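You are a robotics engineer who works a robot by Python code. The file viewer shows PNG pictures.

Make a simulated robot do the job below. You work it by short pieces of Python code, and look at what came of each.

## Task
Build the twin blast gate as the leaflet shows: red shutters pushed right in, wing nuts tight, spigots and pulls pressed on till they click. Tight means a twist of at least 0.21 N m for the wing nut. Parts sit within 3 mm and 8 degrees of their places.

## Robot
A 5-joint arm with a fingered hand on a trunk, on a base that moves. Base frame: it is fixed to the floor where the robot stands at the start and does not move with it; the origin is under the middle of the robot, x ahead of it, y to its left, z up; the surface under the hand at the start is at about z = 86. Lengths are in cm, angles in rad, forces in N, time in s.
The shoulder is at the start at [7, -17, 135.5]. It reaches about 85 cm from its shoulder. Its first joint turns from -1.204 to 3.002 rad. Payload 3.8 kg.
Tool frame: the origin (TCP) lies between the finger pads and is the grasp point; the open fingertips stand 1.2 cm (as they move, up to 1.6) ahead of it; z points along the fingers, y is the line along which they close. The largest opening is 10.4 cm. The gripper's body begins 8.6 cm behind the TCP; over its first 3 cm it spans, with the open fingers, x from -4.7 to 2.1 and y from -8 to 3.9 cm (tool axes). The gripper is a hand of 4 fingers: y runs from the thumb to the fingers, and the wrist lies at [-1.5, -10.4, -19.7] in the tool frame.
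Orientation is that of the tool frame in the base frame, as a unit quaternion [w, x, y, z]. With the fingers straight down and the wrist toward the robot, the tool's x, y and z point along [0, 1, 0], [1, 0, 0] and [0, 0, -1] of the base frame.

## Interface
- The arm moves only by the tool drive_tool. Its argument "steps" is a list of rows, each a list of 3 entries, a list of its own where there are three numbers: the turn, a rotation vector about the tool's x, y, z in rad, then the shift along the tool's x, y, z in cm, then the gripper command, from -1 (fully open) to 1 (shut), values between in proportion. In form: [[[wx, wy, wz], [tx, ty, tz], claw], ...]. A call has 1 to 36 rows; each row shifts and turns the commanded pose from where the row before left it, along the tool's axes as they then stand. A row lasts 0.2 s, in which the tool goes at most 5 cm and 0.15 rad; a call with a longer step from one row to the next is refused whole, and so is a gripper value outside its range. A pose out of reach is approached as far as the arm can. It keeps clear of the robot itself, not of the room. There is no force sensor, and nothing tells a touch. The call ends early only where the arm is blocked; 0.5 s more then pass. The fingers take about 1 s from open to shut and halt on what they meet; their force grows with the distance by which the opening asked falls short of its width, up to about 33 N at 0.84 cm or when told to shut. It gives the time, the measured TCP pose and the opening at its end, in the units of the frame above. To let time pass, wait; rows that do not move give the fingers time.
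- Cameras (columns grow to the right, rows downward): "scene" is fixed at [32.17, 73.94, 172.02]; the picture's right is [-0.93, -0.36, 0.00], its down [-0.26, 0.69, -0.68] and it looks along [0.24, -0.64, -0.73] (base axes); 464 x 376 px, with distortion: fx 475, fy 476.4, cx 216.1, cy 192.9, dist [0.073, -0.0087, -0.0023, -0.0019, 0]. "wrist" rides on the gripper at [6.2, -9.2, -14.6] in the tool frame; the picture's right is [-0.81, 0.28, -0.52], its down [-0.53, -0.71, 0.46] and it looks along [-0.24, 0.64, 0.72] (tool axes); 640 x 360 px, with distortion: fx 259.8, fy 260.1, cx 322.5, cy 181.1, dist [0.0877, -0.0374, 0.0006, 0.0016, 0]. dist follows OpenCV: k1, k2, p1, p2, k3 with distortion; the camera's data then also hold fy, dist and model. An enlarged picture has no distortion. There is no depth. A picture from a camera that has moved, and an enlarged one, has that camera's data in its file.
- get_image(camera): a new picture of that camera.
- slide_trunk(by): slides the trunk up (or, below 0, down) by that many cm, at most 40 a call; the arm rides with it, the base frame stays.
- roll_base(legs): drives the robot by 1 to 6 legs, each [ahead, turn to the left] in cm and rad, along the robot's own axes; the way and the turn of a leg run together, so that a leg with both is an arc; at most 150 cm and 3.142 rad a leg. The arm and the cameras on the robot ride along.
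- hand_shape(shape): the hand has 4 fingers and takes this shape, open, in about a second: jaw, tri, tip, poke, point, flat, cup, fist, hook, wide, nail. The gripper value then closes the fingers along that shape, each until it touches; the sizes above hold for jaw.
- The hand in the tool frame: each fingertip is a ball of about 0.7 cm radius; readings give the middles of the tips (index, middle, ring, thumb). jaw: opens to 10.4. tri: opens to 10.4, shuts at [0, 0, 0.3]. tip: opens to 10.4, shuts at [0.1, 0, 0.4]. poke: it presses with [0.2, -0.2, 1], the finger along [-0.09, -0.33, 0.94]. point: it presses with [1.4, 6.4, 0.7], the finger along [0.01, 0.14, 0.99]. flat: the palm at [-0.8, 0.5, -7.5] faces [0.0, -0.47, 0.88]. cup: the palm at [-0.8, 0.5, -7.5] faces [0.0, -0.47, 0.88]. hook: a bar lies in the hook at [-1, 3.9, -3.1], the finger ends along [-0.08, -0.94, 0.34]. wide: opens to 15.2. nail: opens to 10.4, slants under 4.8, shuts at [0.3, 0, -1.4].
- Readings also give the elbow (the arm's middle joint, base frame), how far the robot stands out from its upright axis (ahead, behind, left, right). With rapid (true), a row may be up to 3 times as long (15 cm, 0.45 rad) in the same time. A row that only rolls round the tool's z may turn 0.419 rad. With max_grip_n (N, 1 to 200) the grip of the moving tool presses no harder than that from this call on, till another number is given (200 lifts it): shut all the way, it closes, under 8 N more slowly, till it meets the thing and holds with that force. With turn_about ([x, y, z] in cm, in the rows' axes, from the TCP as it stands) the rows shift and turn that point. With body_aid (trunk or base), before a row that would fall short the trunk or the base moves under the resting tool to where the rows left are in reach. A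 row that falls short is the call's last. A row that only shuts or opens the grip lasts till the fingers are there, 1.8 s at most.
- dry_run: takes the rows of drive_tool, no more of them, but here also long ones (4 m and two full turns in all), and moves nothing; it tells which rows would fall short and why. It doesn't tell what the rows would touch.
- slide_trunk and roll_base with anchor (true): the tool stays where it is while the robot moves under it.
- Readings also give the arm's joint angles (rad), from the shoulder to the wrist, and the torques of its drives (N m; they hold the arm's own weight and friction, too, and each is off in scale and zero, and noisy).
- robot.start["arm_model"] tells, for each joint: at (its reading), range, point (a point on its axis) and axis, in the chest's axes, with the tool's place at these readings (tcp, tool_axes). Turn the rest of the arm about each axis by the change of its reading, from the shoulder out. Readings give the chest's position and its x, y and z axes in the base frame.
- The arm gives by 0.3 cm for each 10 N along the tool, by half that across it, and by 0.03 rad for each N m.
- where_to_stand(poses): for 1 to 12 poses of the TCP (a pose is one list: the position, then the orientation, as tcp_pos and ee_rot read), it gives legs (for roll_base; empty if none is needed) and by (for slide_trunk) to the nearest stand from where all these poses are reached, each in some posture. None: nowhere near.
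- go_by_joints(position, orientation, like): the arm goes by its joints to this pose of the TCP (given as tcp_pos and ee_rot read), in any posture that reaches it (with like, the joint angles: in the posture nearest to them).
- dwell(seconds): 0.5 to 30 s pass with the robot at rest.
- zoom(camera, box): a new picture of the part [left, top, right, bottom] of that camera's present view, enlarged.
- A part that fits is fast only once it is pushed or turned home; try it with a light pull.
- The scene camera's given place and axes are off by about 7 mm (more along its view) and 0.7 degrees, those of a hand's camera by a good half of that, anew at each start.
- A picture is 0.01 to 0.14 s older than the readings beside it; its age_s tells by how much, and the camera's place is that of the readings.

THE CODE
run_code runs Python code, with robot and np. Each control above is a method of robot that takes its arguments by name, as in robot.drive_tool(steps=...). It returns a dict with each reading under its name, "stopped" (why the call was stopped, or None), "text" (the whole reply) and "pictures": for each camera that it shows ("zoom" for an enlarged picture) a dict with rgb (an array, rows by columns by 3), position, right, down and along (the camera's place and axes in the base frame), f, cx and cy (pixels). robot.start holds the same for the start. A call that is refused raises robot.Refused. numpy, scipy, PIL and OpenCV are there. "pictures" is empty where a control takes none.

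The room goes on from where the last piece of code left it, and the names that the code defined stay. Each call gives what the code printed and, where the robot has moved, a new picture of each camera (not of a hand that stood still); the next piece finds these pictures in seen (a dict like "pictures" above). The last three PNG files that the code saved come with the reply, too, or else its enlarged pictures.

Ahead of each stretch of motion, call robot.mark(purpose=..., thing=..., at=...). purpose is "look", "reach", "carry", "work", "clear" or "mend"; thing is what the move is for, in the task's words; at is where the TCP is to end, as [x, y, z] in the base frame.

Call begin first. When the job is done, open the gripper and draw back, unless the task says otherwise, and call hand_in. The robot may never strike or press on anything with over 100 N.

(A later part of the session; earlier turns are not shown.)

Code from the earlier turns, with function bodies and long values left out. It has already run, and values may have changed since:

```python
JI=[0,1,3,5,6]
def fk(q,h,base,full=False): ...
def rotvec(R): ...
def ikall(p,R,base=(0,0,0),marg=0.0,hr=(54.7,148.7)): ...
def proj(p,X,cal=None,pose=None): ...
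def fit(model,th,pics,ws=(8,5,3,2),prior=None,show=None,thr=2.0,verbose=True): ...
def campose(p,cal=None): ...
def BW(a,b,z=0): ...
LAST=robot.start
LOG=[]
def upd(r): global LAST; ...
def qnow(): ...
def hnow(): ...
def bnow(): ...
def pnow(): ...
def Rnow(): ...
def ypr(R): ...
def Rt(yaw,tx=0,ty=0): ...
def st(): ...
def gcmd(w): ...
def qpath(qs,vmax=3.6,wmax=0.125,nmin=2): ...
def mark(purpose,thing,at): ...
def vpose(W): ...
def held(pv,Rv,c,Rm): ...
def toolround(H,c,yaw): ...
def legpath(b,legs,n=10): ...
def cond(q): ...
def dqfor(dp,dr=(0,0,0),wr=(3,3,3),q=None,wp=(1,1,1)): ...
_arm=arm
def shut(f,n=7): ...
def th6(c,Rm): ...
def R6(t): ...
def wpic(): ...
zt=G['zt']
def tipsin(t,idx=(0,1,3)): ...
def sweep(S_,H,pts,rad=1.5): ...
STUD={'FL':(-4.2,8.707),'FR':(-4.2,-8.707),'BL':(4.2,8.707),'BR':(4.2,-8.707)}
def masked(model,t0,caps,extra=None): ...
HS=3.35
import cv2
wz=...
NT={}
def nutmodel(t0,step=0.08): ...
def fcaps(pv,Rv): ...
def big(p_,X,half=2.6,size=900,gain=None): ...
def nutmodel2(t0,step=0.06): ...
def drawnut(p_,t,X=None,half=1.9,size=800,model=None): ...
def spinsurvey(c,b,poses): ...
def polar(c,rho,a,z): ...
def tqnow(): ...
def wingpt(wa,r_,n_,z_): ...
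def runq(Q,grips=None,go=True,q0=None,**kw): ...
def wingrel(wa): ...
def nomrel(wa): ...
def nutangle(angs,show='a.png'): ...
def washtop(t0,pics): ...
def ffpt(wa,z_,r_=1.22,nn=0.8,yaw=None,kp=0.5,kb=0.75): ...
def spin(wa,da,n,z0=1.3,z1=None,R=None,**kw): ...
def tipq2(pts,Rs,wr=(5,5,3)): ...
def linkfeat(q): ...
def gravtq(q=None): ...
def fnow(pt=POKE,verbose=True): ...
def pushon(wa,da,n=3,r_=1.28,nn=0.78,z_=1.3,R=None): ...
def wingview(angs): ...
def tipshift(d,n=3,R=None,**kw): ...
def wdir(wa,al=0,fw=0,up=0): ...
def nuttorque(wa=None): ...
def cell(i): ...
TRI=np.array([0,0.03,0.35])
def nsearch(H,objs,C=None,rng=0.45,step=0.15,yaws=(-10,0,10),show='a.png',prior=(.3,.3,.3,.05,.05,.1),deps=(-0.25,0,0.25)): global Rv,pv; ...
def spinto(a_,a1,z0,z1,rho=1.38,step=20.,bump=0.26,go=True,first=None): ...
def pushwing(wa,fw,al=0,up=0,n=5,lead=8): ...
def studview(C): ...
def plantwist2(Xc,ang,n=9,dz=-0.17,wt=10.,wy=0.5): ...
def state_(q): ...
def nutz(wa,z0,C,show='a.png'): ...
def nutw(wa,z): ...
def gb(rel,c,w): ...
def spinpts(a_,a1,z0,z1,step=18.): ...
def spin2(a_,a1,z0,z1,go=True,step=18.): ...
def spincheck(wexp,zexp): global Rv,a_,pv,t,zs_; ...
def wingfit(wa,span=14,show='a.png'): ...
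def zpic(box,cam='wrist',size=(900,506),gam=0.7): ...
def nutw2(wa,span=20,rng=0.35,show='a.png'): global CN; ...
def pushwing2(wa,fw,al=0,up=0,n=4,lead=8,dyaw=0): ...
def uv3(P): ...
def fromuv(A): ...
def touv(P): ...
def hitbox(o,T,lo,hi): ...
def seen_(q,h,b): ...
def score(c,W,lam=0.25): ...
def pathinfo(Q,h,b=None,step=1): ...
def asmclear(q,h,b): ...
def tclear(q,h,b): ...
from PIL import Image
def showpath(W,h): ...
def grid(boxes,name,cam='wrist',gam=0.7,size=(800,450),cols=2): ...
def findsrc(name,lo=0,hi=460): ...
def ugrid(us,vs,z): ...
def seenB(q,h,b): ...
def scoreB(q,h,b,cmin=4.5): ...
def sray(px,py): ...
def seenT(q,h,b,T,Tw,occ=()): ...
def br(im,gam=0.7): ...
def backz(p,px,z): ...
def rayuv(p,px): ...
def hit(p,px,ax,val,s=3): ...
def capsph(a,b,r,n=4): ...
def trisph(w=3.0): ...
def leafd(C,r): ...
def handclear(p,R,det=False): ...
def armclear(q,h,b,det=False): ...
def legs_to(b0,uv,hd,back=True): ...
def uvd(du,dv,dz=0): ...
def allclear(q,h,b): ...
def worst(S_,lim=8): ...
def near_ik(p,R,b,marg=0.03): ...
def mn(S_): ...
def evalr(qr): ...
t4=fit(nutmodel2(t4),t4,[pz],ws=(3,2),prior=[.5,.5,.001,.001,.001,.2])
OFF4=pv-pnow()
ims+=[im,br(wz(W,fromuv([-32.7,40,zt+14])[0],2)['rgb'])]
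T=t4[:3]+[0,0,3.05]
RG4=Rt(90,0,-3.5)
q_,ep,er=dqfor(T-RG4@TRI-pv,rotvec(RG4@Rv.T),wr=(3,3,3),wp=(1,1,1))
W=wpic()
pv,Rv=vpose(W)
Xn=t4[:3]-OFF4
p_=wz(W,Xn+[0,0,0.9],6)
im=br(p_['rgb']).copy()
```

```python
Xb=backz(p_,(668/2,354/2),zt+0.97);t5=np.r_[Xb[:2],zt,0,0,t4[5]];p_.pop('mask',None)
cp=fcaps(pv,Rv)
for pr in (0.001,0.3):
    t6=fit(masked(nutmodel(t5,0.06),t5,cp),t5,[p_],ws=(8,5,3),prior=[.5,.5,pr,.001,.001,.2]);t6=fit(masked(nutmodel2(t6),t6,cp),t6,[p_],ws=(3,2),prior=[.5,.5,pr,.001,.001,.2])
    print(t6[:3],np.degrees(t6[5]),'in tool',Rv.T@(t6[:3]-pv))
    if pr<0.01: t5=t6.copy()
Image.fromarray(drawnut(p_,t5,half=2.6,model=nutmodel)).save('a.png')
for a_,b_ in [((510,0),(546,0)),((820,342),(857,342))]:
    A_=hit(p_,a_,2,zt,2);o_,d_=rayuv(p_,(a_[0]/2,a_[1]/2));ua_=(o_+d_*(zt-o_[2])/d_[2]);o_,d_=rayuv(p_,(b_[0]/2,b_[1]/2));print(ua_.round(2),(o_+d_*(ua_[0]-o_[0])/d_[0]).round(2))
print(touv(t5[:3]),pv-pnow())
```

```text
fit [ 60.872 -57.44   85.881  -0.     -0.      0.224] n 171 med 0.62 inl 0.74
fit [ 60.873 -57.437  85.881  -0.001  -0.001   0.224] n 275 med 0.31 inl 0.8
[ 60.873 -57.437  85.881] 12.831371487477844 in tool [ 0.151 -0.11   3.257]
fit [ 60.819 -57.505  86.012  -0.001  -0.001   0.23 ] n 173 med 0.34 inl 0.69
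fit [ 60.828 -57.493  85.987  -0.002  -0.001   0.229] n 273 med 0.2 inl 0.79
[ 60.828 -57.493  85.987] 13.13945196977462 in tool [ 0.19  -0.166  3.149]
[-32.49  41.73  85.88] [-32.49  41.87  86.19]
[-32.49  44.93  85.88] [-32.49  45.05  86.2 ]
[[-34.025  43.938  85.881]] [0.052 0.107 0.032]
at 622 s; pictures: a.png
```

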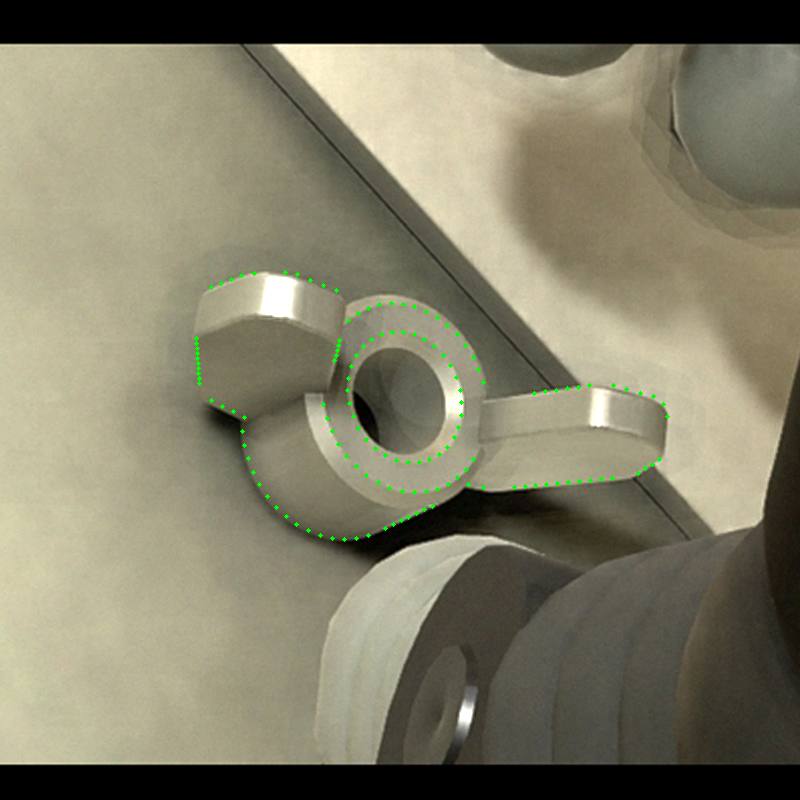

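```python
M=t5[:3]+[0,0,1.08]+np.array([0,0,0.05])
for yw,tx,ty in [(92,-4.5,-3),(94,-4.5,-3.5),(92,-3,-3)]:
    R_=Rt(yw,tx,ty);p=M-R_@TRI
    q,ep,er=dqfor(np.r_[(p-pv)[:2],0],rotvec(R_@Rv.T),wr=(30,30,30),wp=(1,1,0.003));dz=p[2]-(pv[2]-ep[2])
    ft=np.array(LAST['fingertips'])[[0,1,3]]
    print((yw,tx,ty),q.round(2),'arm dz %.2f trunk %.2f'%(-ep[2],dz),er.round(2),worst([(q,hnow()+dz*s,bnow()) for s in (0,0.5,1)]),'tips z',((ft@R_.T+p)[:,2]-zt).round(2),'u',(touv(ft@R_.T+p)[:,0]+32.49).round(2))
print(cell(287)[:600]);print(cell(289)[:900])
```

```text
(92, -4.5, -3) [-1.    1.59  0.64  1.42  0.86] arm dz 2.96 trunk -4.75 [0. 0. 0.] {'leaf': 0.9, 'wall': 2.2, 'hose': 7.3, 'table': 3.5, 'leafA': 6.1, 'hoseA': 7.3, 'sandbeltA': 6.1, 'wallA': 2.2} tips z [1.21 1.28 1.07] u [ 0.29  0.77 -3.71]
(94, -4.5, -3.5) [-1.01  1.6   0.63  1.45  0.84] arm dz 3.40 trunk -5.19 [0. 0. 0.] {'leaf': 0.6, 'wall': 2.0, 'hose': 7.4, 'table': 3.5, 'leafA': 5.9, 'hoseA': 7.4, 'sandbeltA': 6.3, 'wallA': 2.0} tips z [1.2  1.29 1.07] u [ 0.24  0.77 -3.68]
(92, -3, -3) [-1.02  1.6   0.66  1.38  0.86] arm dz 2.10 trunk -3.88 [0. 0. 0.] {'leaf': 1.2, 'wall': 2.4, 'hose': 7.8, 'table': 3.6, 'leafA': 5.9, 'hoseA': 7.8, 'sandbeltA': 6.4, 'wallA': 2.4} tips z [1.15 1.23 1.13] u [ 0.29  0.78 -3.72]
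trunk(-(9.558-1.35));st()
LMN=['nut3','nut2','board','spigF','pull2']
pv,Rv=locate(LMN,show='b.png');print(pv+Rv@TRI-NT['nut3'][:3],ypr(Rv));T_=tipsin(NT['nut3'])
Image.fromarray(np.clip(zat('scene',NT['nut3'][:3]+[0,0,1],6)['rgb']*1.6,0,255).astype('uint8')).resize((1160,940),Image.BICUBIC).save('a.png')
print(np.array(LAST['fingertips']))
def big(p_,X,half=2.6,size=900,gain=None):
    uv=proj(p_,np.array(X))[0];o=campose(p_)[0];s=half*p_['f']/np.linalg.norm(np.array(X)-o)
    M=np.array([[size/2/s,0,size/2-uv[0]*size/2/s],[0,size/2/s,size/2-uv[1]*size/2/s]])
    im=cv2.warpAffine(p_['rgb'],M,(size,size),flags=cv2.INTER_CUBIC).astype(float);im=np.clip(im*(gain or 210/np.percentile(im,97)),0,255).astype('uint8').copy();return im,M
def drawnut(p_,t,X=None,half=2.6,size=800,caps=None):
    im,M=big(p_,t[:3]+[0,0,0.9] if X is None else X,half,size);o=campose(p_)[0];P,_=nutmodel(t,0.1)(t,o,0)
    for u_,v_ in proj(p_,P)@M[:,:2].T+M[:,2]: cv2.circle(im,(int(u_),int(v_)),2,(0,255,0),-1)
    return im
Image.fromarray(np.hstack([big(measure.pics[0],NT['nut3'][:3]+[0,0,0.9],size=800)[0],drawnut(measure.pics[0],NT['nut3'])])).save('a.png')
at 622 s; pictures: none, as the robot has not moved
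```

```python
R_=Rt(92,-4,-3);M=t5[:3]+[0,0,1.08];p=M-R_@TRI
q,ep,er=dqfor(np.r_[(p-pv)[:2],0],rotvec(R_@Rv.T),wr=(30,30,30),wp=(1,1,0.003));dz=p[2]-(pv[2]-ep[2])
print(dz,worst([(x,hnow()-1.3,bnow()) for x in qpath(np.vstack([qnow(),q]),0.5,0.02)]))
upd(robot.slide_trunk(by=-1.3))
_arm(q,gcmd(2.6),True,nmin=3)
upd(robot.slide_trunk(by=float(dz+1.3+0.25)));st()
W=wpic();pv,Rv=vpose(W);p_=wz(W,t5[:3]+[0,0,0.9],6);p_.pop('mask',None);cp=fcaps(pv,Rv)
t6=fit(masked(nutmodel(t5,0.06),t5,cp),t5,[p_],ws=(10,7,5,3),prior=[.5,.5,.001,.001,.001,.2]);t6=fit(masked(nutmodel2(t6),t6,cp),t6,[p_],ws=(3,2),prior=[.5,.5,.001,.001,.001,.2])
print(pv+Rv@TRI-t6[:3]);tipsin(t6)
Image.fromarray(drawnut(p_,t6,half=3.2,model=nutmodel)).save('a.png')
```

```text
-4.502837115126937 {'leaf': 1.6, 'wall': 2.2, 'hose': 7.5, 'table': 4.2, 'leafA': 5.2, 'hoseA': 7.5, 'sandbeltA': 6.2, 'wallA': 2.2}
t 625.2 tcp [ 60.74 -57.57  87.54] ypr [92.285 -3.834 -3.172] w 2.5 q [-1.011  1.59   0.648  1.408  0.859] h 120.91 base [ -2.59  -26.3    43.217] moderr [ 0.041 -0.049  0.04 ] [-0.002 -0.001  0.   ] tq [ 2.62  9.68 -3.02  0.34  0.2 ]
fit [ 60.838 -57.538  85.881  -0.002  -0.001   0.223] n 150 med 0.74 inl 0.6
fit [ 60.847 -57.522  85.882  -0.001  -0.002   0.226] n 217 med 0.43 inl 0.86
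[-0.107 -0.053  1.351]
tips in part frame [[-0.71, 2.04, 1.44], [1.14, 1.78, 1.48], [-0.52, -2.13, 1.23]]
at 625 s; pictures: scene, wrist, a.png
```

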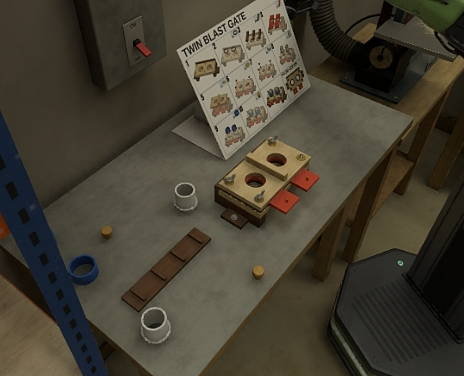

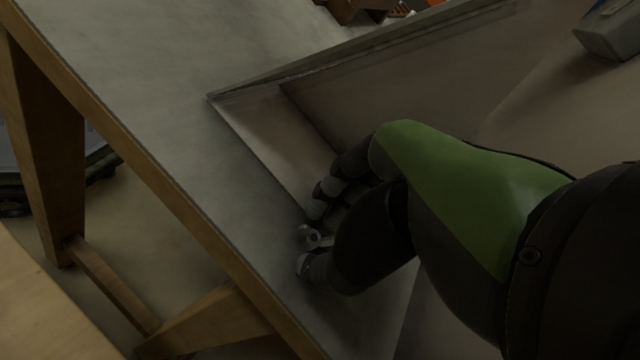

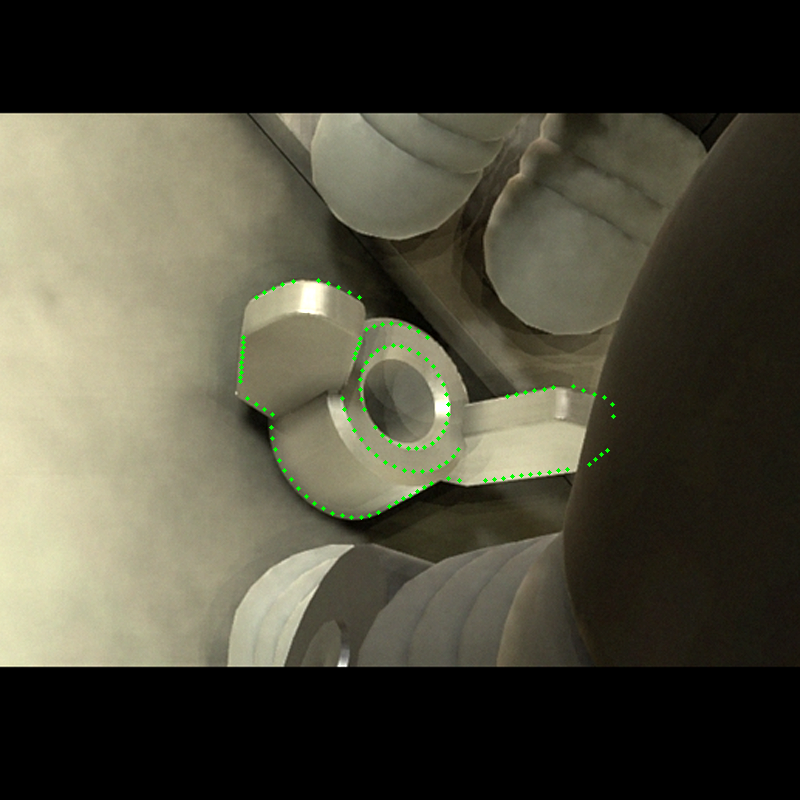

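```python
upd(robot.slide_trunk(by=-0.24));shut(7,7);st()
W=wpic();pv,Rv=vpose(W);p_=wz(W,t6[:3]+[0,0,0.9],6);Image.fromarray(np.hstack([big(p_,t6[:3]+[0,0,0.9],size=800)[0],drawnut(p_,t6)])).save('a.png');print(np.array(LAST['fingertips']))
```

```text
t 628.2 tcp [ 60.77 -57.69  87.25] ypr [92.285 -3.834 -3.172] w 0.58 q [-1.012  1.592  0.642  1.412  0.86 ] h 120.51 base [ -2.53  -26.28   43.221] moderr [-0.068 -0.086  0.005] [ 0.001 -0.     0.   ] tq [ 2.92  9.8  -2.82  0.41  0.26]
[[ 0.87  0.93  0.38]
 [-0.73  0.98  0.34]
 [-2.56 -0.55 -6.54]
 [-0.11 -1.04  0.13]]
at 628 s; pictures: scene, wrist, a.png
```

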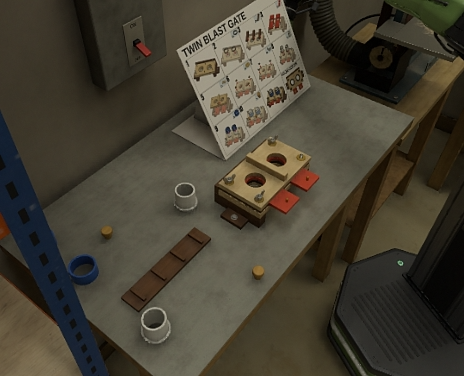

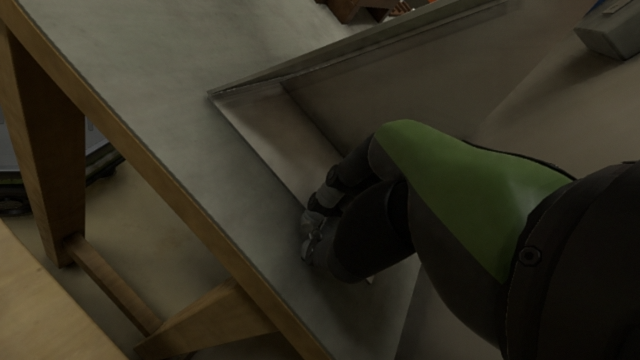

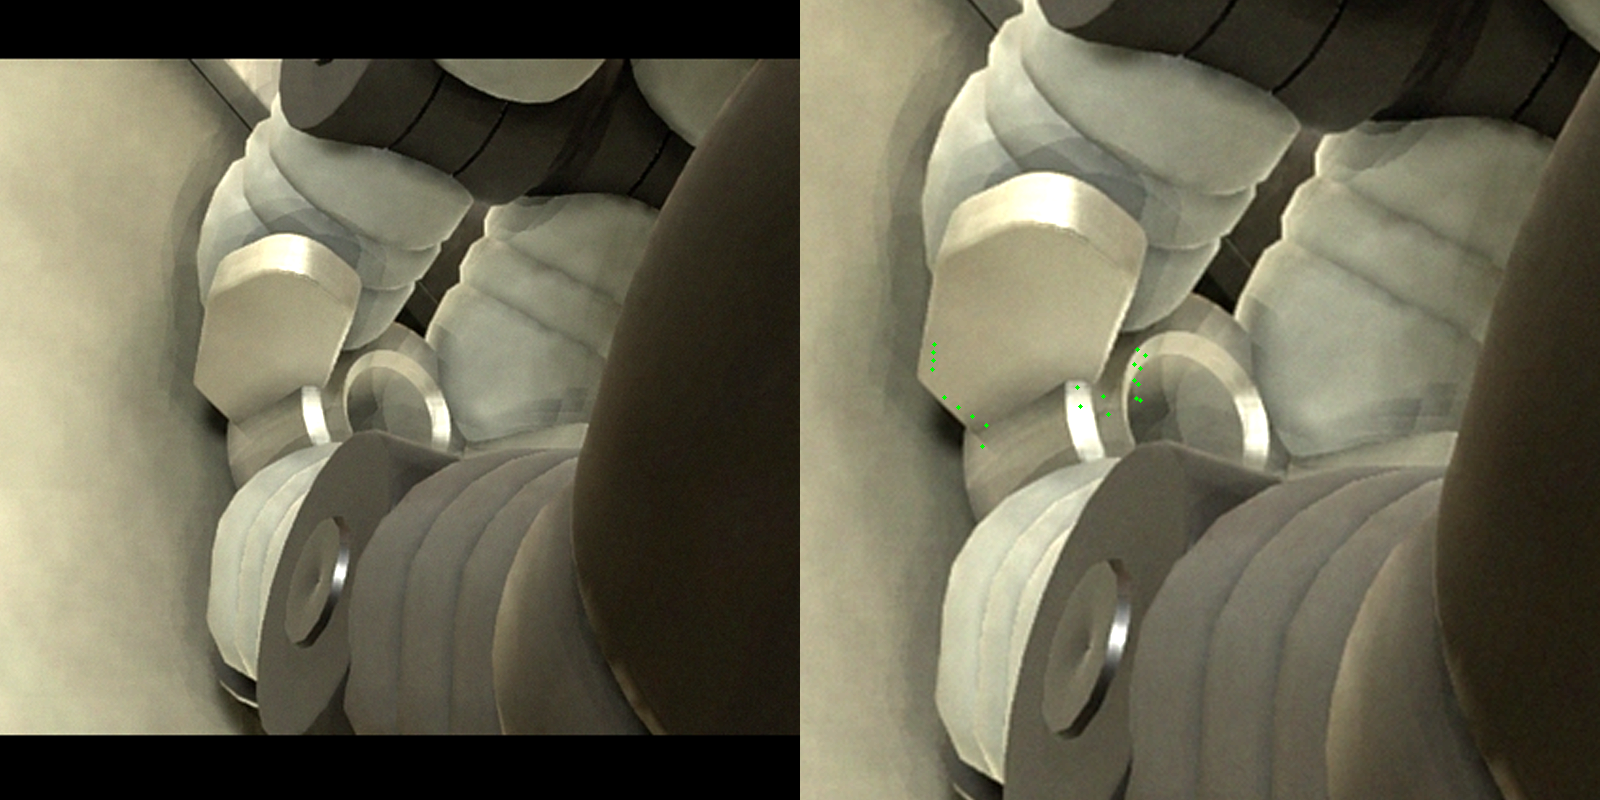

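```python
prev=None
for l in LOG:
    if l.get('shape')=='tri' and l['grip_width']<0.9 and (prev is None or l['time_s']-prev>12): print(l['time_s'],l['grip_width'],np.array(l['fingertips'])[[0,1,3]].tolist())
    if l.get('shape')=='tri' and l['grip_width']<0.9: prev=l['time_s']
H=held(pv,Rv,t6[:3],R6(t6));print(H[0])
CFR=BW(*STUD['FR'],HS)
mark('carry','fourth wing nut',CFR+[0,0,1.4])
upd(robot.slide_trunk(by=1.6));st()
TSC,TSR=trisph(0.7)
qo,ep,er=dqfor(uvd(-6.3,-1.0,0.6),rotvec(Rt(85,-2,-2)@Rnow().T),wr=(2,2,2));p1,R1=fk(qo,hnow(),bnow());print(qo.round(2),ep,ypr(R1),touv(p1))
print(worst([(x,hnow(),bnow()) for x in qpath(np.vstack([qnow(),qo]),0.5,0.02)]),worst([(qo,h,bnow()) for h in np.arange(hnow(),148,1)]))
W=wpic();pv,Rv=vpose(W);t=th6(pv+Rv@H[0],Rv@H[1]);p_=wz(W,t[:3]+[0,0,0.9],6);Image.fromarray(big(p_,t[:3]+[0,0,0.9],size=800)[0]).save('a.png')
```

```text
41.5 0.78 [[0.84, 1.18, 0.51], [-0.86, 0.91, 0.46], [-0.09, -1.33, 0.31]]
235.8 0.85 [[0.98, 1.12, 0.45], [-0.71, 1.35, 0.42], [0.08, -1.25, 0.31]]
356.9 0.21 [[1.07, 0.82, 0.52], [-0.82, 0.92, 0.4], [0.03, -1.0, 0.37]]
434.1 0.33 [[0.92, 0.67, 0.41], [-0.93, 0.39, 0.33], [0.02, -1.43, 0.31]]
507.6 0.2 [[0.91, 0.76, 0.44], [-0.75, 0.61, 0.35], [-0.02, -1.25, 0.37]]
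628.2 0.58 [[0.87, 0.93, 0.38], [-0.73, 0.98, 0.34], [-0.11, -1.04, 0.13]]
[-0.086  0.141  1.374]
t 629.2 tcp [ 60.77 -57.74  88.62] ypr [92.285 -3.951 -3.059] w 0.58 q [-1.011  1.59   0.648  1.41   0.859] h 122.25 base [ -2.53  -26.43   43.221] moderr [ 0.044 -0.115 -0.235] [-0.001  0.    -0.001] tq [ 3.13 10.82 -3.54  0.54  0.29]
[-1.04  1.51  0.5   1.52  0.89] [-0.005  0.004  0.003] [85.889 -3.441 -0.381] [[-40.551  42.863  89.453]]
{'leaf': 2.6, 'wall': 2.1, 'hose': 1.0, 'sandbelt': 4.1, 'table': 5.0, 'leafA': 6.4, 'hoseA': 1.0, 'sandbeltA': 2.0, 'wallA': 2.1} {'leaf': 3.2, 'wall': 3.5, 'hose': 1.0, 'sandbelt': 4.1, 'table': 5.6, 'hoseA': 1.0, 'sandbeltA': 2.0, 'wallA': 3.5}
at 629 s; pictures: scene, wrist, a.png
```

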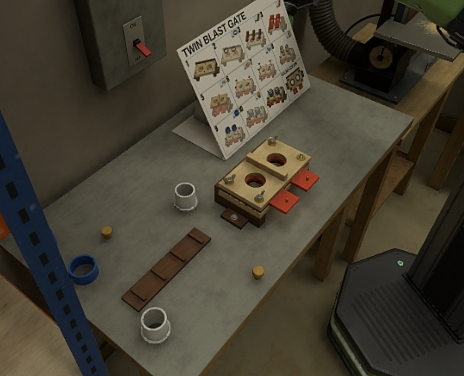

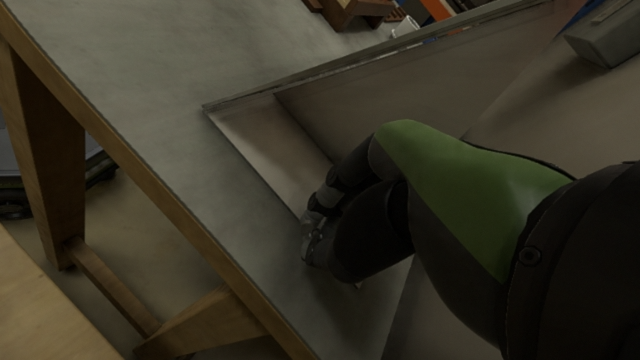

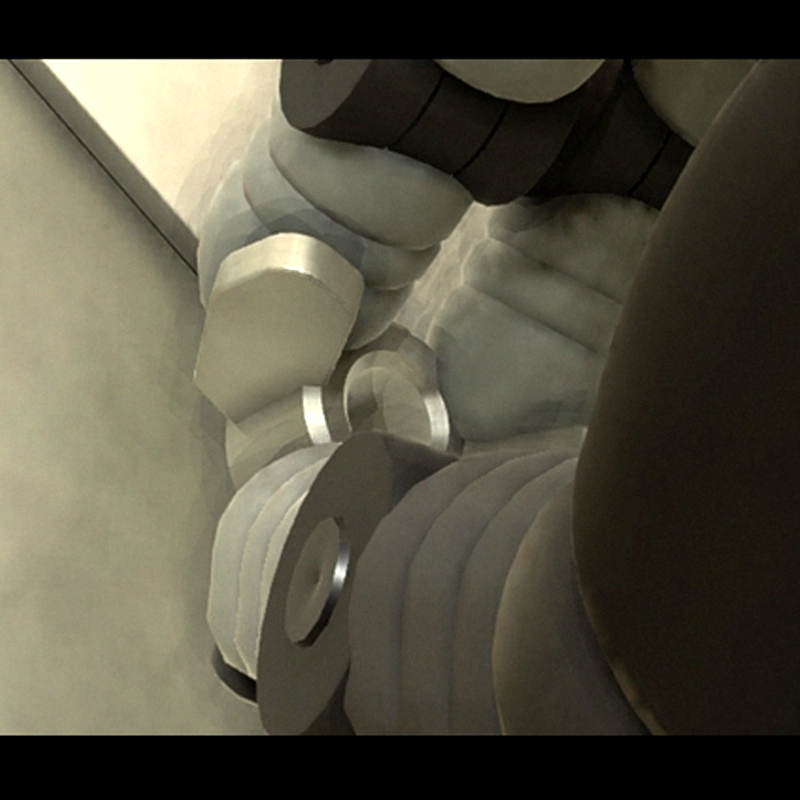

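```python
qo,ep,er=dqfor(uvd(-5.1,-1.0,0.6),rotvec(Rt(86,-2,-2)@Rnow().T),wr=(2,2,2));p1,R1=fk(qo,hnow(),bnow());print(qo.round(2),ep,ypr(R1),touv(p1))
a_=worst([(x,hnow(),bnow()) for x in qpath(np.vstack([qnow(),qo]),0.5,0.02)]);b_=worst([(qo,h,bnow()) for h in np.arange(hnow(),148,1)]);print(a_,b_)
assert min(a_.values())>1.7 and min(b_.values())>1.7
_arm(qo,None,True,vmax=1.5,wmax=0.06);st()
print(worst([(qnow(),h,bnow()) for h in np.arange(hnow(),148,1)]))
upd(robot.slide_trunk(by=float(147.0-hnow())));st()
```

```text
[-1.04  1.53  0.53  1.51  0.9 ] [-0.007  0.005  0.003] [87.07  -3.768 -0.006] [[-39.352  42.864  89.452]]
{'leaf': 2.6, 'wall': 2.1, 'hose': 2.2, 'sandbelt': 4.7, 'table': 5.0, 'leafA': 6.4, 'hoseA': 2.2, 'sandbeltA': 2.9, 'wallA': 2.1} {'leaf': 2.0, 'wall': 3.1, 'hose': 2.2, 'sandbelt': 4.7, 'table': 5.6, 'hoseA': 2.2, 'sandbeltA': 2.9, 'wallA': 3.1}
t 630.9 tcp [ 58.14 -62.29  89.24] ypr [87.019 -3.784 -0.016] w 0.58 q [-1.035  1.529  0.524  1.517  0.894] h 122.25 base [ -2.58  -26.41   43.221] moderr [ 0.028 -0.075 -0.222] [-0.     0.001 -0.002] tq [ 1.12 10.68 -3.35  0.39  0.29]
{'leaf': 2.1, 'wall': 3.2, 'hose': 2.1, 'sandbelt': 4.6, 'table': 5.6, 'hoseA': 2.1, 'sandbeltA': 2.8, 'wallA': 3.2}
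t 634.2 tcp [ 58.16 -62.37 114.02] ypr [87.019 -3.67  -0.019] w 0.54 q [-1.037  1.527  0.527  1.511  0.892] h 146.9 base [ -2.41  -26.42   43.221] moderr [-0.065 -0.063  0.078] [ 0.     0.002 -0.   ] tq [ 2.06 10.39 -3.8   0.56  0.3 ]
at 634 s; pictures: scene, wrist
```

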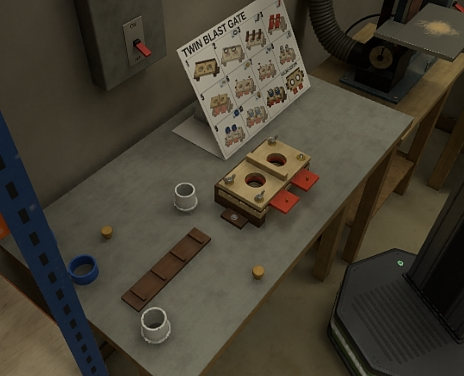

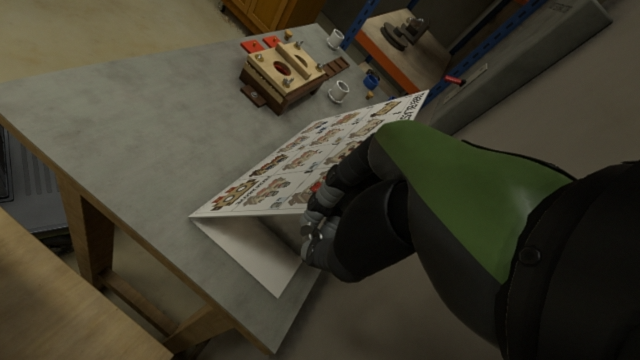

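```python
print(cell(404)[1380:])
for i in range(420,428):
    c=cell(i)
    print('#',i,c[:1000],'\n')
for n in ['nutw2','nuttorque','pushwing2','nomrel','wingpt','wdir','tipinfo','nutz','tipq','runq','tipnow','placeplan','fnow','pokecaps']:
    s=findsrc(n,0,445);print(s[0] if s else None, s[1] if s else '')
```

```text
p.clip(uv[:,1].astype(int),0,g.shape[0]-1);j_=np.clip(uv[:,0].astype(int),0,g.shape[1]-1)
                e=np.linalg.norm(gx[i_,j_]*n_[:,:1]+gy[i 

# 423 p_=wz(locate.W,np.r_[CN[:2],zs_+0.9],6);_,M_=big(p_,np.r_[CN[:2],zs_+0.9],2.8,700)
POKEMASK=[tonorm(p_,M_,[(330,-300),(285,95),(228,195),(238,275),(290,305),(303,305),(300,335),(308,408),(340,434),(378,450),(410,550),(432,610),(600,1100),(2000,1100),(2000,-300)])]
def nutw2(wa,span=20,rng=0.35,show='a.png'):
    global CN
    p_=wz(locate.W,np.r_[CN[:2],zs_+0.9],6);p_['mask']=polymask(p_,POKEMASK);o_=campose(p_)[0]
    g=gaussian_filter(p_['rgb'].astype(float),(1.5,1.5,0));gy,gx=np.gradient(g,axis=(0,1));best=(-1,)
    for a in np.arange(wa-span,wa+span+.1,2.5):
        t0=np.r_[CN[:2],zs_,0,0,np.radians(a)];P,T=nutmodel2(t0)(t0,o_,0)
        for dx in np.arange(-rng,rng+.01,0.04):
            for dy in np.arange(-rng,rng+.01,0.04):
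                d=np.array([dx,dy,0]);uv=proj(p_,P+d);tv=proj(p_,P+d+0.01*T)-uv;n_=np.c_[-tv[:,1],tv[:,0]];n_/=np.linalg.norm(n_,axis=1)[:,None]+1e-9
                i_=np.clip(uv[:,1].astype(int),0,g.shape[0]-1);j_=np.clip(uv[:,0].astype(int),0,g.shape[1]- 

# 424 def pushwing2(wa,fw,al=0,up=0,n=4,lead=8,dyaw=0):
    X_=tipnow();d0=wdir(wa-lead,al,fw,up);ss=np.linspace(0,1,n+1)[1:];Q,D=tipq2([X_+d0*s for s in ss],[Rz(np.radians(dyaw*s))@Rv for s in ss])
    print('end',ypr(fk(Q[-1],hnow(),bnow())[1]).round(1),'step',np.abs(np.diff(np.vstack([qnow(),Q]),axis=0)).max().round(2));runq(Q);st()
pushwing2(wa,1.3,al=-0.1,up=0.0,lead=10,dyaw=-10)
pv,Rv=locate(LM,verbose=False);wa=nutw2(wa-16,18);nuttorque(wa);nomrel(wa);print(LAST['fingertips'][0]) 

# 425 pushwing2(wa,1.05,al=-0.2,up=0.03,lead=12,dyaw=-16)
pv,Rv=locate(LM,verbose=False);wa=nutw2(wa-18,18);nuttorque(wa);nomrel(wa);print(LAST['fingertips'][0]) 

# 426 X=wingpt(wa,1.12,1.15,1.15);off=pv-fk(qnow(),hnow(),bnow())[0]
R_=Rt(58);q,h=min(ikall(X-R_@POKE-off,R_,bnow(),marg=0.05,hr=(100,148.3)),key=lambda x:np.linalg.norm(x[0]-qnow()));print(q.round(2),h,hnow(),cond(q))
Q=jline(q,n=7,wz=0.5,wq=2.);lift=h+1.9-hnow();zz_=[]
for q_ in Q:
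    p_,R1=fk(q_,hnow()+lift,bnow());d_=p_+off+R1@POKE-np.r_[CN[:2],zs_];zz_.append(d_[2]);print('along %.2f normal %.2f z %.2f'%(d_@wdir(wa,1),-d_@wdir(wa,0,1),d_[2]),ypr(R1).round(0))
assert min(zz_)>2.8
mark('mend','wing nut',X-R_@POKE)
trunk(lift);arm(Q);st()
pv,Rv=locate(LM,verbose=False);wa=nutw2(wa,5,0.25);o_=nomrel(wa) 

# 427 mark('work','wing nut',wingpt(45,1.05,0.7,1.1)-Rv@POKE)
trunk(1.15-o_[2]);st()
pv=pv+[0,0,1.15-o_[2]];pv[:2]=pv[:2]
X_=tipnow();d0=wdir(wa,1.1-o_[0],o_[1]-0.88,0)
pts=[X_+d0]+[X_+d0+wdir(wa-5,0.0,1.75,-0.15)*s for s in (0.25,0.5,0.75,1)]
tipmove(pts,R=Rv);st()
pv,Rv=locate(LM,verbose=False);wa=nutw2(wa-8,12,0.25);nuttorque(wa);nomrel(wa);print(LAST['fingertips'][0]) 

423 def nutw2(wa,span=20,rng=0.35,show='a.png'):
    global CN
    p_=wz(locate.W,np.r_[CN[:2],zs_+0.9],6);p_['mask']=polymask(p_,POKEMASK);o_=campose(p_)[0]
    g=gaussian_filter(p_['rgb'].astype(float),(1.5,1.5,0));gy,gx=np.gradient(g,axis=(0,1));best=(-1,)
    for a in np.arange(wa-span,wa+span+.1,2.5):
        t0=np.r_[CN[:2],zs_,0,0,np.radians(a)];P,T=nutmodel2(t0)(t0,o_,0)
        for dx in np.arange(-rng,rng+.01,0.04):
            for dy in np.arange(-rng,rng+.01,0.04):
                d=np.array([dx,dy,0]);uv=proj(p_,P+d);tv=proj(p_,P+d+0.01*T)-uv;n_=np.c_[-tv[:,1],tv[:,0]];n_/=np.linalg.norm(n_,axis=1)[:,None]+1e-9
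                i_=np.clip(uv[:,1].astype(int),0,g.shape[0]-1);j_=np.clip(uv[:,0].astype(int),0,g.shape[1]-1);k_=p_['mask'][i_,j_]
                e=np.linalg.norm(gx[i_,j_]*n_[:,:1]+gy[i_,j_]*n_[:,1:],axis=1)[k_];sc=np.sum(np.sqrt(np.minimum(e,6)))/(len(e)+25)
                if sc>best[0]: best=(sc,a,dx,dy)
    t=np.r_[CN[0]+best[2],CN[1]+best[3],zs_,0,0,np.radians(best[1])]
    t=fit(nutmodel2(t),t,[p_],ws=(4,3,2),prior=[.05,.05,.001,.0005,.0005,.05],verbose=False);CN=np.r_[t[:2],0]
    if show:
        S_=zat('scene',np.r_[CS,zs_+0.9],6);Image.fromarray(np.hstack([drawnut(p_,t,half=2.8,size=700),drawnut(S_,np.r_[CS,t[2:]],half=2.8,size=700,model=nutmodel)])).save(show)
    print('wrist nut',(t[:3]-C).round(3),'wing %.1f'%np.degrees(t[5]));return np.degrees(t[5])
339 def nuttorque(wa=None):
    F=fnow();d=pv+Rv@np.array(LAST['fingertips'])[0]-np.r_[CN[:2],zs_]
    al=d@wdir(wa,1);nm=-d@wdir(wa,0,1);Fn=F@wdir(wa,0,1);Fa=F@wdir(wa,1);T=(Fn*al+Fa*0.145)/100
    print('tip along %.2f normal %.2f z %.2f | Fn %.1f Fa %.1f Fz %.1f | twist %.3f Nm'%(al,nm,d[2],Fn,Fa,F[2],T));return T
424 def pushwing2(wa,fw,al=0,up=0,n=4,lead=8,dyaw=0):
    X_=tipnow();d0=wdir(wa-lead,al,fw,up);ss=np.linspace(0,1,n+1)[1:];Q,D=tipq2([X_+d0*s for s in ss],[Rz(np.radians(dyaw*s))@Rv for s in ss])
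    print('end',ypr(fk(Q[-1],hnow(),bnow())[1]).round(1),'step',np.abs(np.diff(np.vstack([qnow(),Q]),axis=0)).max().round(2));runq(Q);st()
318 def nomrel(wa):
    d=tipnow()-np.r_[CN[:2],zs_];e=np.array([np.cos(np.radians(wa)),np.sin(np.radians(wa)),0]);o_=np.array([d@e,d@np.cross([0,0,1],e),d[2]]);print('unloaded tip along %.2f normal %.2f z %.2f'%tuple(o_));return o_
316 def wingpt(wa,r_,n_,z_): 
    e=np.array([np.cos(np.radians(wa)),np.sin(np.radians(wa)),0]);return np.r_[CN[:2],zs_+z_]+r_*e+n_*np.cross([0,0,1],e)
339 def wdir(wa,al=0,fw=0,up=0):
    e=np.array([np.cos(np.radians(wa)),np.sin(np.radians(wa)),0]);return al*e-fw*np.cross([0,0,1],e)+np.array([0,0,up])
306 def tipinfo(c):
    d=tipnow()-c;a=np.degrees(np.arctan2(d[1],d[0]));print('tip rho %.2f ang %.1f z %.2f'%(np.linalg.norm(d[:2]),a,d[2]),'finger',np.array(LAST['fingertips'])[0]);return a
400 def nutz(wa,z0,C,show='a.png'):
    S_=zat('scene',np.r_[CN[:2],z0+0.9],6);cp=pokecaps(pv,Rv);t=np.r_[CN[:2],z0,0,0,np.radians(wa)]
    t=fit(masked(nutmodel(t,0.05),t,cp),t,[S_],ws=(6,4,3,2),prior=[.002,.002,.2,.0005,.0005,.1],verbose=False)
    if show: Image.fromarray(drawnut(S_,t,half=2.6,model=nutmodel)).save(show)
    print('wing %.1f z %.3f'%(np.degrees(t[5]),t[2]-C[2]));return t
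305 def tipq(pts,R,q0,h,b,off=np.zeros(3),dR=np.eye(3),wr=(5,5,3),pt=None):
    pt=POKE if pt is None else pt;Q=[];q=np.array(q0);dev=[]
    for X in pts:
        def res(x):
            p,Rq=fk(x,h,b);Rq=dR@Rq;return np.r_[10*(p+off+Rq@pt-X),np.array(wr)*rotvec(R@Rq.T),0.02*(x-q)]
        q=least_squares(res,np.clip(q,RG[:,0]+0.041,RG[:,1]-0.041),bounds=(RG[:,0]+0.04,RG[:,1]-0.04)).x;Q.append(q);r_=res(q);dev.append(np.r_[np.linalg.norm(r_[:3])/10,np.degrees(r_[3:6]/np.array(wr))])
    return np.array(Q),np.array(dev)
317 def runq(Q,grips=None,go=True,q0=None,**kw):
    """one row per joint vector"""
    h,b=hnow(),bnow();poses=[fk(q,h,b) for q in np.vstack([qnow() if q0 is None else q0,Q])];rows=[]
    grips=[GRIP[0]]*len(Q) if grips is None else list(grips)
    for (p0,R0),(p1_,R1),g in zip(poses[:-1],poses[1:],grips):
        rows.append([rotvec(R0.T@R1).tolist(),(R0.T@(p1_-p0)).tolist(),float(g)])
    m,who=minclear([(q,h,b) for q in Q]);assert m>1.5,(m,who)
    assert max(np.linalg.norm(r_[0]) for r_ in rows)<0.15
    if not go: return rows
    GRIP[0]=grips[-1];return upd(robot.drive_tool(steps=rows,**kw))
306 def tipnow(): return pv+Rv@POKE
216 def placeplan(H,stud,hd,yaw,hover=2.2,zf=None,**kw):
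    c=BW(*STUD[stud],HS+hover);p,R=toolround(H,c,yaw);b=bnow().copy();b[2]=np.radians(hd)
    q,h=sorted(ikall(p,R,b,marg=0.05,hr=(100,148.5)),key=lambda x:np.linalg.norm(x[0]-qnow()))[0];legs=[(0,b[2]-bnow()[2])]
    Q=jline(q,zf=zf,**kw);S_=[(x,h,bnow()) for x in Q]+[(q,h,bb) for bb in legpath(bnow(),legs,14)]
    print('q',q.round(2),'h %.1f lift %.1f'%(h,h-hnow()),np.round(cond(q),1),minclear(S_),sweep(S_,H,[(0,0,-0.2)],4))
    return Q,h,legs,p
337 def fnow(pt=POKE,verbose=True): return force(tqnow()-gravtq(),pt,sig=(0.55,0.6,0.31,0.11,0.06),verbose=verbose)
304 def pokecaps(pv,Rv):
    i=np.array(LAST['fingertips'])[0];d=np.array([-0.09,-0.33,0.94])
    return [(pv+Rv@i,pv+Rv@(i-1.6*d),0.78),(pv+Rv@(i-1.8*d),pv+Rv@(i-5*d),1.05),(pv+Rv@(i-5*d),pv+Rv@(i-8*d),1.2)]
at 634 s; pictures: none, as the robot has not moved
```

```python
c=cell(404);print(c[c.index('def spincheck'):])
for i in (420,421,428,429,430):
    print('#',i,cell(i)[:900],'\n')
for n in ['spinsurvey','wingscan']:
    s=findsrc(n,0,445);print(s[0] if s else None, s[1] if s else '')
print([ (l['time_s'],np.array(l['joint angles'])[JI].round(2).tolist(),round(l['chest position'][2],1)) for l in LOG if 515<l['time_s']<585][::3])
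```

```text
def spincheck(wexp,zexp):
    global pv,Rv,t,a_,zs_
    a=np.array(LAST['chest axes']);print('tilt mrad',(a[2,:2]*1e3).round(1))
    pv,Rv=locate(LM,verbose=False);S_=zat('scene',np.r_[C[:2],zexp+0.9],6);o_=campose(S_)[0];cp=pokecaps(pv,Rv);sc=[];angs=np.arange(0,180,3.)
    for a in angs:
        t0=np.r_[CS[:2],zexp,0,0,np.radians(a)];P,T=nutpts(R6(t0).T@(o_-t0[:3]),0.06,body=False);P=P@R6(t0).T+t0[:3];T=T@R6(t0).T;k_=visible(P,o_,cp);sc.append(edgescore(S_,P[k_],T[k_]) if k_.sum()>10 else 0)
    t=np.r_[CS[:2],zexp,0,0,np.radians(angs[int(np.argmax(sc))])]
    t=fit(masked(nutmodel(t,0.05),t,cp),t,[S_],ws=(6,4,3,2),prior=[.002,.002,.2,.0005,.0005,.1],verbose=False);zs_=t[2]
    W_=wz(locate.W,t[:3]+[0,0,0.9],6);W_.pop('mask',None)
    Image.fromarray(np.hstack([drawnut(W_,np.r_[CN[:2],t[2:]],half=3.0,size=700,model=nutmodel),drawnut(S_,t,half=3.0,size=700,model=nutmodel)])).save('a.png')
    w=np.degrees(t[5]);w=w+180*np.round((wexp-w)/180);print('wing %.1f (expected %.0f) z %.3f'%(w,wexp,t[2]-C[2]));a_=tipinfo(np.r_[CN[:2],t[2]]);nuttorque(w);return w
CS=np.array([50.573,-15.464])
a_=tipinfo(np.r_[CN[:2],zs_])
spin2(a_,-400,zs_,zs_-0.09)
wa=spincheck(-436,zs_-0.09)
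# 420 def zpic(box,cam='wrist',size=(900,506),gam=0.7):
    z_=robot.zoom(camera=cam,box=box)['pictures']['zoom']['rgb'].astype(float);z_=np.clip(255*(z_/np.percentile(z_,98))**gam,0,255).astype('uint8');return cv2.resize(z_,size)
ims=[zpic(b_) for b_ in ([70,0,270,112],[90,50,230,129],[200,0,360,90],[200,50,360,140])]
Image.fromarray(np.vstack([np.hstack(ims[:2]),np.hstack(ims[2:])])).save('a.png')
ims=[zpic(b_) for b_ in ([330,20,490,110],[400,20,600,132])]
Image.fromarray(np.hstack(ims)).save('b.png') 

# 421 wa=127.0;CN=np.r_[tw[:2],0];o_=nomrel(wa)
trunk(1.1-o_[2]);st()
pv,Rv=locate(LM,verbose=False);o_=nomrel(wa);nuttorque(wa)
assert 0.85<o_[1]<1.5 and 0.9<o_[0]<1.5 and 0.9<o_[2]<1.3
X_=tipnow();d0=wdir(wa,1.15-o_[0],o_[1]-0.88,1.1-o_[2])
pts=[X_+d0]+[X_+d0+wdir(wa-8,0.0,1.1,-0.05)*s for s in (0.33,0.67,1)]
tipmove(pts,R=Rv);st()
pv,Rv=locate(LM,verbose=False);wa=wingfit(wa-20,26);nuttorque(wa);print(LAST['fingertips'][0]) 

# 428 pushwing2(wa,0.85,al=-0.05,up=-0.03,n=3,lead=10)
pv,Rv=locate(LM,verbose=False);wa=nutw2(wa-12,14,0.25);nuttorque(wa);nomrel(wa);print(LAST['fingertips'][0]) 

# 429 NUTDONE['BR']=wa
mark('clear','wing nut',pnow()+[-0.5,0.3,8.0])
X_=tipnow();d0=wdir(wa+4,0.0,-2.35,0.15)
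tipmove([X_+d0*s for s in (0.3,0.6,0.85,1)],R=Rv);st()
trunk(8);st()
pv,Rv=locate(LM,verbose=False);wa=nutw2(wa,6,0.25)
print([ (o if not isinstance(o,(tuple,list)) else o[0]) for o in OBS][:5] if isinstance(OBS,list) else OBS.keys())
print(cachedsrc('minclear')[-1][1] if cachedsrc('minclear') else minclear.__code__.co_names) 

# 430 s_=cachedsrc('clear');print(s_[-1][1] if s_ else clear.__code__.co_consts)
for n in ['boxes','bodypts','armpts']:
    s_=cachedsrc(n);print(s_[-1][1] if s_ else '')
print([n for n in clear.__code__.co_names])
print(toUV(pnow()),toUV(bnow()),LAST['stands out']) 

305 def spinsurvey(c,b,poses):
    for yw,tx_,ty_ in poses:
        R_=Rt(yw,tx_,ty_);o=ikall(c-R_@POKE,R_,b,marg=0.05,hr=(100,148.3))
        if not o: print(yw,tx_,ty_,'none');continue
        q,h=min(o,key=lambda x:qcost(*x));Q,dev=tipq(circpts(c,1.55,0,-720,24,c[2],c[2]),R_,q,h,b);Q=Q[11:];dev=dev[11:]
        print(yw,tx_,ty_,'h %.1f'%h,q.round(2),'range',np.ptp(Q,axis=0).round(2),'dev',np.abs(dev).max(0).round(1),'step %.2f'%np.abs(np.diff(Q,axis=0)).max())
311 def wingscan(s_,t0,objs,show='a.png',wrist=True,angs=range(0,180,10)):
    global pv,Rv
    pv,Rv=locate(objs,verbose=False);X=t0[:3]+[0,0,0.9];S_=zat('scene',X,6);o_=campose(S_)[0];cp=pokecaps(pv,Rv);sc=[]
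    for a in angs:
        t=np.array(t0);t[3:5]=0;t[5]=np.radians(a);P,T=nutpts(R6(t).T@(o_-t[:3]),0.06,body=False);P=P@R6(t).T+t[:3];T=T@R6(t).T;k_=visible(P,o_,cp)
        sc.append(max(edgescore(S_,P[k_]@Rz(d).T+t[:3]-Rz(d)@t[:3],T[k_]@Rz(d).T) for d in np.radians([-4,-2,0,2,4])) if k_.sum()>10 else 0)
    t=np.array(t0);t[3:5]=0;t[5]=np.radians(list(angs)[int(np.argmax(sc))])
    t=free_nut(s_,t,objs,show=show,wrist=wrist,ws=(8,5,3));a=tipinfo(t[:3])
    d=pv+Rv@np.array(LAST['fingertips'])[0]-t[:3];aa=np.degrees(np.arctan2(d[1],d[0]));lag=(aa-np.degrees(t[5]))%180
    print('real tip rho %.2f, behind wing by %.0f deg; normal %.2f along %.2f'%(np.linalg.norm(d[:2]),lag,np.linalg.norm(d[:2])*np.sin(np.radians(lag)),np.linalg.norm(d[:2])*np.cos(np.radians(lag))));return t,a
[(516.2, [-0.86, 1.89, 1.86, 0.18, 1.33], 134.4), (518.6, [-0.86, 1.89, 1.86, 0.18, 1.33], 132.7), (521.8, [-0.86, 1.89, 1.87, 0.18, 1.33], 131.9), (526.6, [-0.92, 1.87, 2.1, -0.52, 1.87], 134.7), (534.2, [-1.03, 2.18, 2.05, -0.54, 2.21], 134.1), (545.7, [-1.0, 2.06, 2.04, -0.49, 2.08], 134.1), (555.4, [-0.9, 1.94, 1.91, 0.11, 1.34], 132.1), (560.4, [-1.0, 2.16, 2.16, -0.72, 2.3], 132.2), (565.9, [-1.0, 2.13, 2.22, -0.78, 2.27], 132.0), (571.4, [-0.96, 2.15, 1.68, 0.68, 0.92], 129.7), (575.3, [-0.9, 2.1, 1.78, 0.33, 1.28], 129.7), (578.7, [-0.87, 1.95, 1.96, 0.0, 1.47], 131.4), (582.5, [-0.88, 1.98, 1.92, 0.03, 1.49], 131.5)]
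at 634 s; pictures: none, as the robot has not moved
```

```python
C=BW(*STUD['FR'],HS);print(C,touv(C))
W=wpic();pv,Rv=vpose(W)
for hd_ in (52,58,64,70):
    b_=np.r_[bnow()[:2],np.radians(hd_)];print('hd',hd_)
    spinsurvey(np.r_[C[:2],C[2]+0.5],b_,[(hd_-8,0,0),(hd_+2,0,0),(hd_+15,0,0),(105,0,0)])
    for yw in (90,100):
        p,R_=toolround(H,BW(*STUD['FR'],HS+1.8),yw)
        o=ikall(p,R_,b_,marg=0.05,hr=(100,148.5))
        print('   place',yw,[(q.round(2),round(h,1),np.round(cond(q),1)) for q,h in o])
```

```text
[ 42.573 -12.833  94.199] [[ 2.741 12.751 94.199]]
hd 52
44 0 0 h 129.5 [-1.01  2.32  2.44 -0.98  2.44] range [0.08 0.31 0.08 0.11 0.32] dev [0.  0.8 1.2 0.9] step 0.11
54 0 0 h 128.7 [-0.91  2.15  2.42 -0.82  2.12] range [0.07 0.36 0.1  0.13 0.36] dev [0.  1.9 2.6 1.6] step 0.12
67 0 0 h 129.3 [-0.86  2.02  2.35 -0.6   1.82] range [0.07 0.37 0.14 0.24 0.36] dev [0.  4.7 4.1 4.6] step 0.15
105 0 0 h 130.0 [-0.86  2.05  2.11  0.03  1.31] range [0.07 0.37 0.23 0.53 0.47] dev [ 0.  12.2  6.8  8.6] step 0.30
   place 90 [(array([-0.83,  1.86,  2.24, -0.27,  1.33]), np.float64(132.6), array([0.9, 4.6]))]
   place 100 [(array([-0.84,  1.9 ,  2.17, -0.09,  1.23]), np.float64(132.8), array([0.9, 4. ]))]
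hd 58
50 0 0 h 131.9 [-0.96  1.89  2.4  -0.92  2.  ] range [0.1  0.37 0.09 0.13 0.37] dev [0.  2.  2.8 2.8] step 0.15
60 0 0 h 133.0 [-0.92  1.77  2.34 -0.75  1.74] range [0.06 0.3  0.12 0.24 0.27] dev [0.  2.6 4.1 4.5] step 0.15
73 0 0 h 134.4 [-0.92  1.73  2.24 -0.51  1.52] range [0.1  0.3  0.17 0.4  0.26] dev [ 0.  10.1  4.   6. ] step 0.21
105 0 0 h 135.1 [-0.95  1.85  2.04  0.01  1.18] range [0.17 0.46 0.23 0.44 0.25] dev [ 0.  15.1  6.8 12.3] step 0.28
   place 90 [(array([-0.9 ,  1.63,  2.16, -0.27,  1.16]), np.float64(137.8), array([0.8, 4.1]))]
   place 100 [(array([-0.92,  1.69,  2.09, -0.1 ,  1.08]), np.float64(137.9), array([0.8, 3.5]))]
hd 64
56 0 0 h 137.2 [-0.92  1.45  2.27 -0.79  1.56] range [0.08 0.18 0.1  0.22 0.21] dev [0.  3.8 1.6 4. ] step 0.07
66 0 0 h 138.4 [-0.93  1.44  2.2  -0.6   1.41] range [0.1  0.19 0.11 0.23 0.22] dev [0.  5.  1.9 4.2] step 0.07
79 0 0 h 139.2 [-0.95  1.49  2.11 -0.38  1.28] range [0.12 0.24 0.13 0.27 0.23] dev [0.  6.8 3.2 5.1] step 0.11
105 0 0 h 139.1 [-1.01  1.67  1.96  0.01  1.07] range [0.15 0.31 0.2  0.38 0.15] dev [0.  9.  5.9 8.7] step 0.19
   place 90 [(array([-0.94,  1.41,  2.05, -0.22,  1.02]), np.float64(142.4), array([0.8, 3.7]))]
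   place 100 [(array([-0.97,  1.49,  2.  , -0.06,  0.96]), np.float64(142.2), array([0.7, 3.3]))]
hd 70
62 0 0 h 144.0 [-0.89  1.11  2.06 -0.58  1.22] range [0.12 0.19 0.08 0.08 0.19] dev [0.  2.8 1.3 0.7] step 0.05
72 0 0 h 143.9 [-0.93  1.21  2.02 -0.42  1.18] range [0.12 0.2  0.08 0.08 0.18] dev [0.  3.8 1.2 1.1] step 0.05
85 0 0 h 143.5 [-0.98  1.32  1.96 -0.23  1.11] range [0.14 0.25 0.09 0.11 0.19] dev [0.  5.5 1.3 2.5] step 0.06
105 0 0 h 142.5 [-1.05  1.49  1.88  0.05  0.98] range [0.13 0.2  0.16 0.29 0.08] dev [0.  4.8 4.  6. ] step 0.10
   place 90 [(array([-0.95,  1.21,  1.93, -0.15,  0.9 ]), np.float64(146.8), array([0.7, 3.4]))]
   place 100 [(array([-0.99,  1.31,  1.89, -0.01,  0.86]), np.float64(146.0), array([0.6, 3.1]))]
at 634 s; pictures: none, as the robot has not moved
```

```python
TSC,TSR=trisph(0.7);TSC=np.vstack([TSC,[[0,0,0.9],[1.1,0,0.2],[-1.1,0,0.2]]]);TSR=np.r_[TSR,0.8,0.7,0.7]
b_=np.r_[bnow()[:2],np.radians(67)]
p,R_=toolround(H,BW(*STUD['FR'],HS+1.8),68);print(ypr(R_))
q,h=near_ik(p,R_,b_,0.05);print(q.round(2),h,cond(q));legs=[(0,b_[2]-bnow()[2])]
for via in ([-1.03,1.45,1.15,1.2,0.8],[-1.03,1.4,1.2,1.1,0.9],[-1.05,1.45,1.1,1.35,0.9],[-1.05,1.35,1.05,1.35,0.9]):
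    Q=qpath(np.vstack([qnow(),via,q]),2,0.07);S_=[(x,hnow(),bnow()) for x in Q]
    print(via,len(Q),worst(S_),[touv(fk(*s)[0])[0].round(0).tolist() for s in S_[::4]])
S2_=[(q,hnow(),bb) for bb in legpath(bnow(),legs,14)];print(worst(S2_),sweep(S2_,H,[(0,0,-0.2)],4))
```

```text
[68.099 -3.859 -2.929]
[-0.84  1.06  2.08 -0.54  1.01] 145.54353390344775 (np.float64(1.4404492136551), np.float64(6.249549191994222))
[-1.03, 1.45, 1.15, 1.2, 0.8] 32 {'leaf': 3.6, 'wall': 3.1, 'hose': 2.1, 'sandbelt': 4.3, 'leafA': 7.7, 'hoseA': 2.1, 'sandbeltA': -2.5, 'wallA': 3.1} [[-39.0, 43.0, 114.0], [-36.0, 39.0, 111.0], [-31.0, 34.0, 107.0], [-27.0, 28.0, 104.0], [-22.0, 22.0, 102.0], [-16.0, 17.0, 101.0], [-13.0, 17.0, 100.0], [-14.0, 19.0, 99.0]]
[-1.03, 1.4, 1.2, 1.1, 0.9] 30 {'leaf': 3.4, 'wall': 3.1, 'hose': 2.1, 'sandbelt': 3.7, 'hoseA': 2.1, 'sandbeltA': -2.5, 'wallA': 3.1} [[-39.0, 43.0, 114.0], [-36.0, 39.0, 110.0], [-32.0, 34.0, 106.0], [-28.0, 28.0, 103.0], [-23.0, 22.0, 100.0], [-17.0, 18.0, 99.0], [-14.0, 18.0, 99.0], [-15.0, 20.0, 99.0]]
[-1.05, 1.45, 1.1, 1.35, 0.9] 35 {'leaf': 4.0, 'wall': 3.1, 'hose': 2.1, 'sandbelt': 3.8, 'hoseA': 2.1, 'sandbeltA': -2.5, 'wallA': 3.1} [[-39.0, 43.0, 114.0], [-36.0, 38.0, 111.0], [-32.0, 32.0, 108.0], [-28.0, 26.0, 106.0], [-23.0, 19.0, 105.0], [-18.0, 14.0, 104.0], [-13.0, 13.0, 102.0], [-13.0, 16.0, 101.0], [-14.0, 19.0, 99.0]]
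[-1.05, 1.35, 1.05, 1.35, 0.9] 34 {'leaf': 4.3, 'wall': 3.1, 'hose': 2.1, 'sandbelt': 1.0, 'hoseA': 2.1, 'sandbeltA': -3.2, 'wallA': 3.1} [[-39.0, 43.0, 114.0], [-38.0, 38.0, 110.0], [-35.0, 31.0, 107.0], [-31.0, 25.0, 104.0], [-26.0, 19.0, 103.0], [-20.0, 14.0, 102.0], [-14.0, 13.0, 100.0], [-13.0, 16.0, 99.0], [-15.0, 20.0, 99.0]]
{'sandbeltA': -2.5, 'asm': 1.5} {'table': 11.3, 'wall': 35.7, 'leaflet': 14.6, 'asm': 2.0}
at 634 s; pictures: none, as the robot has not moved
```

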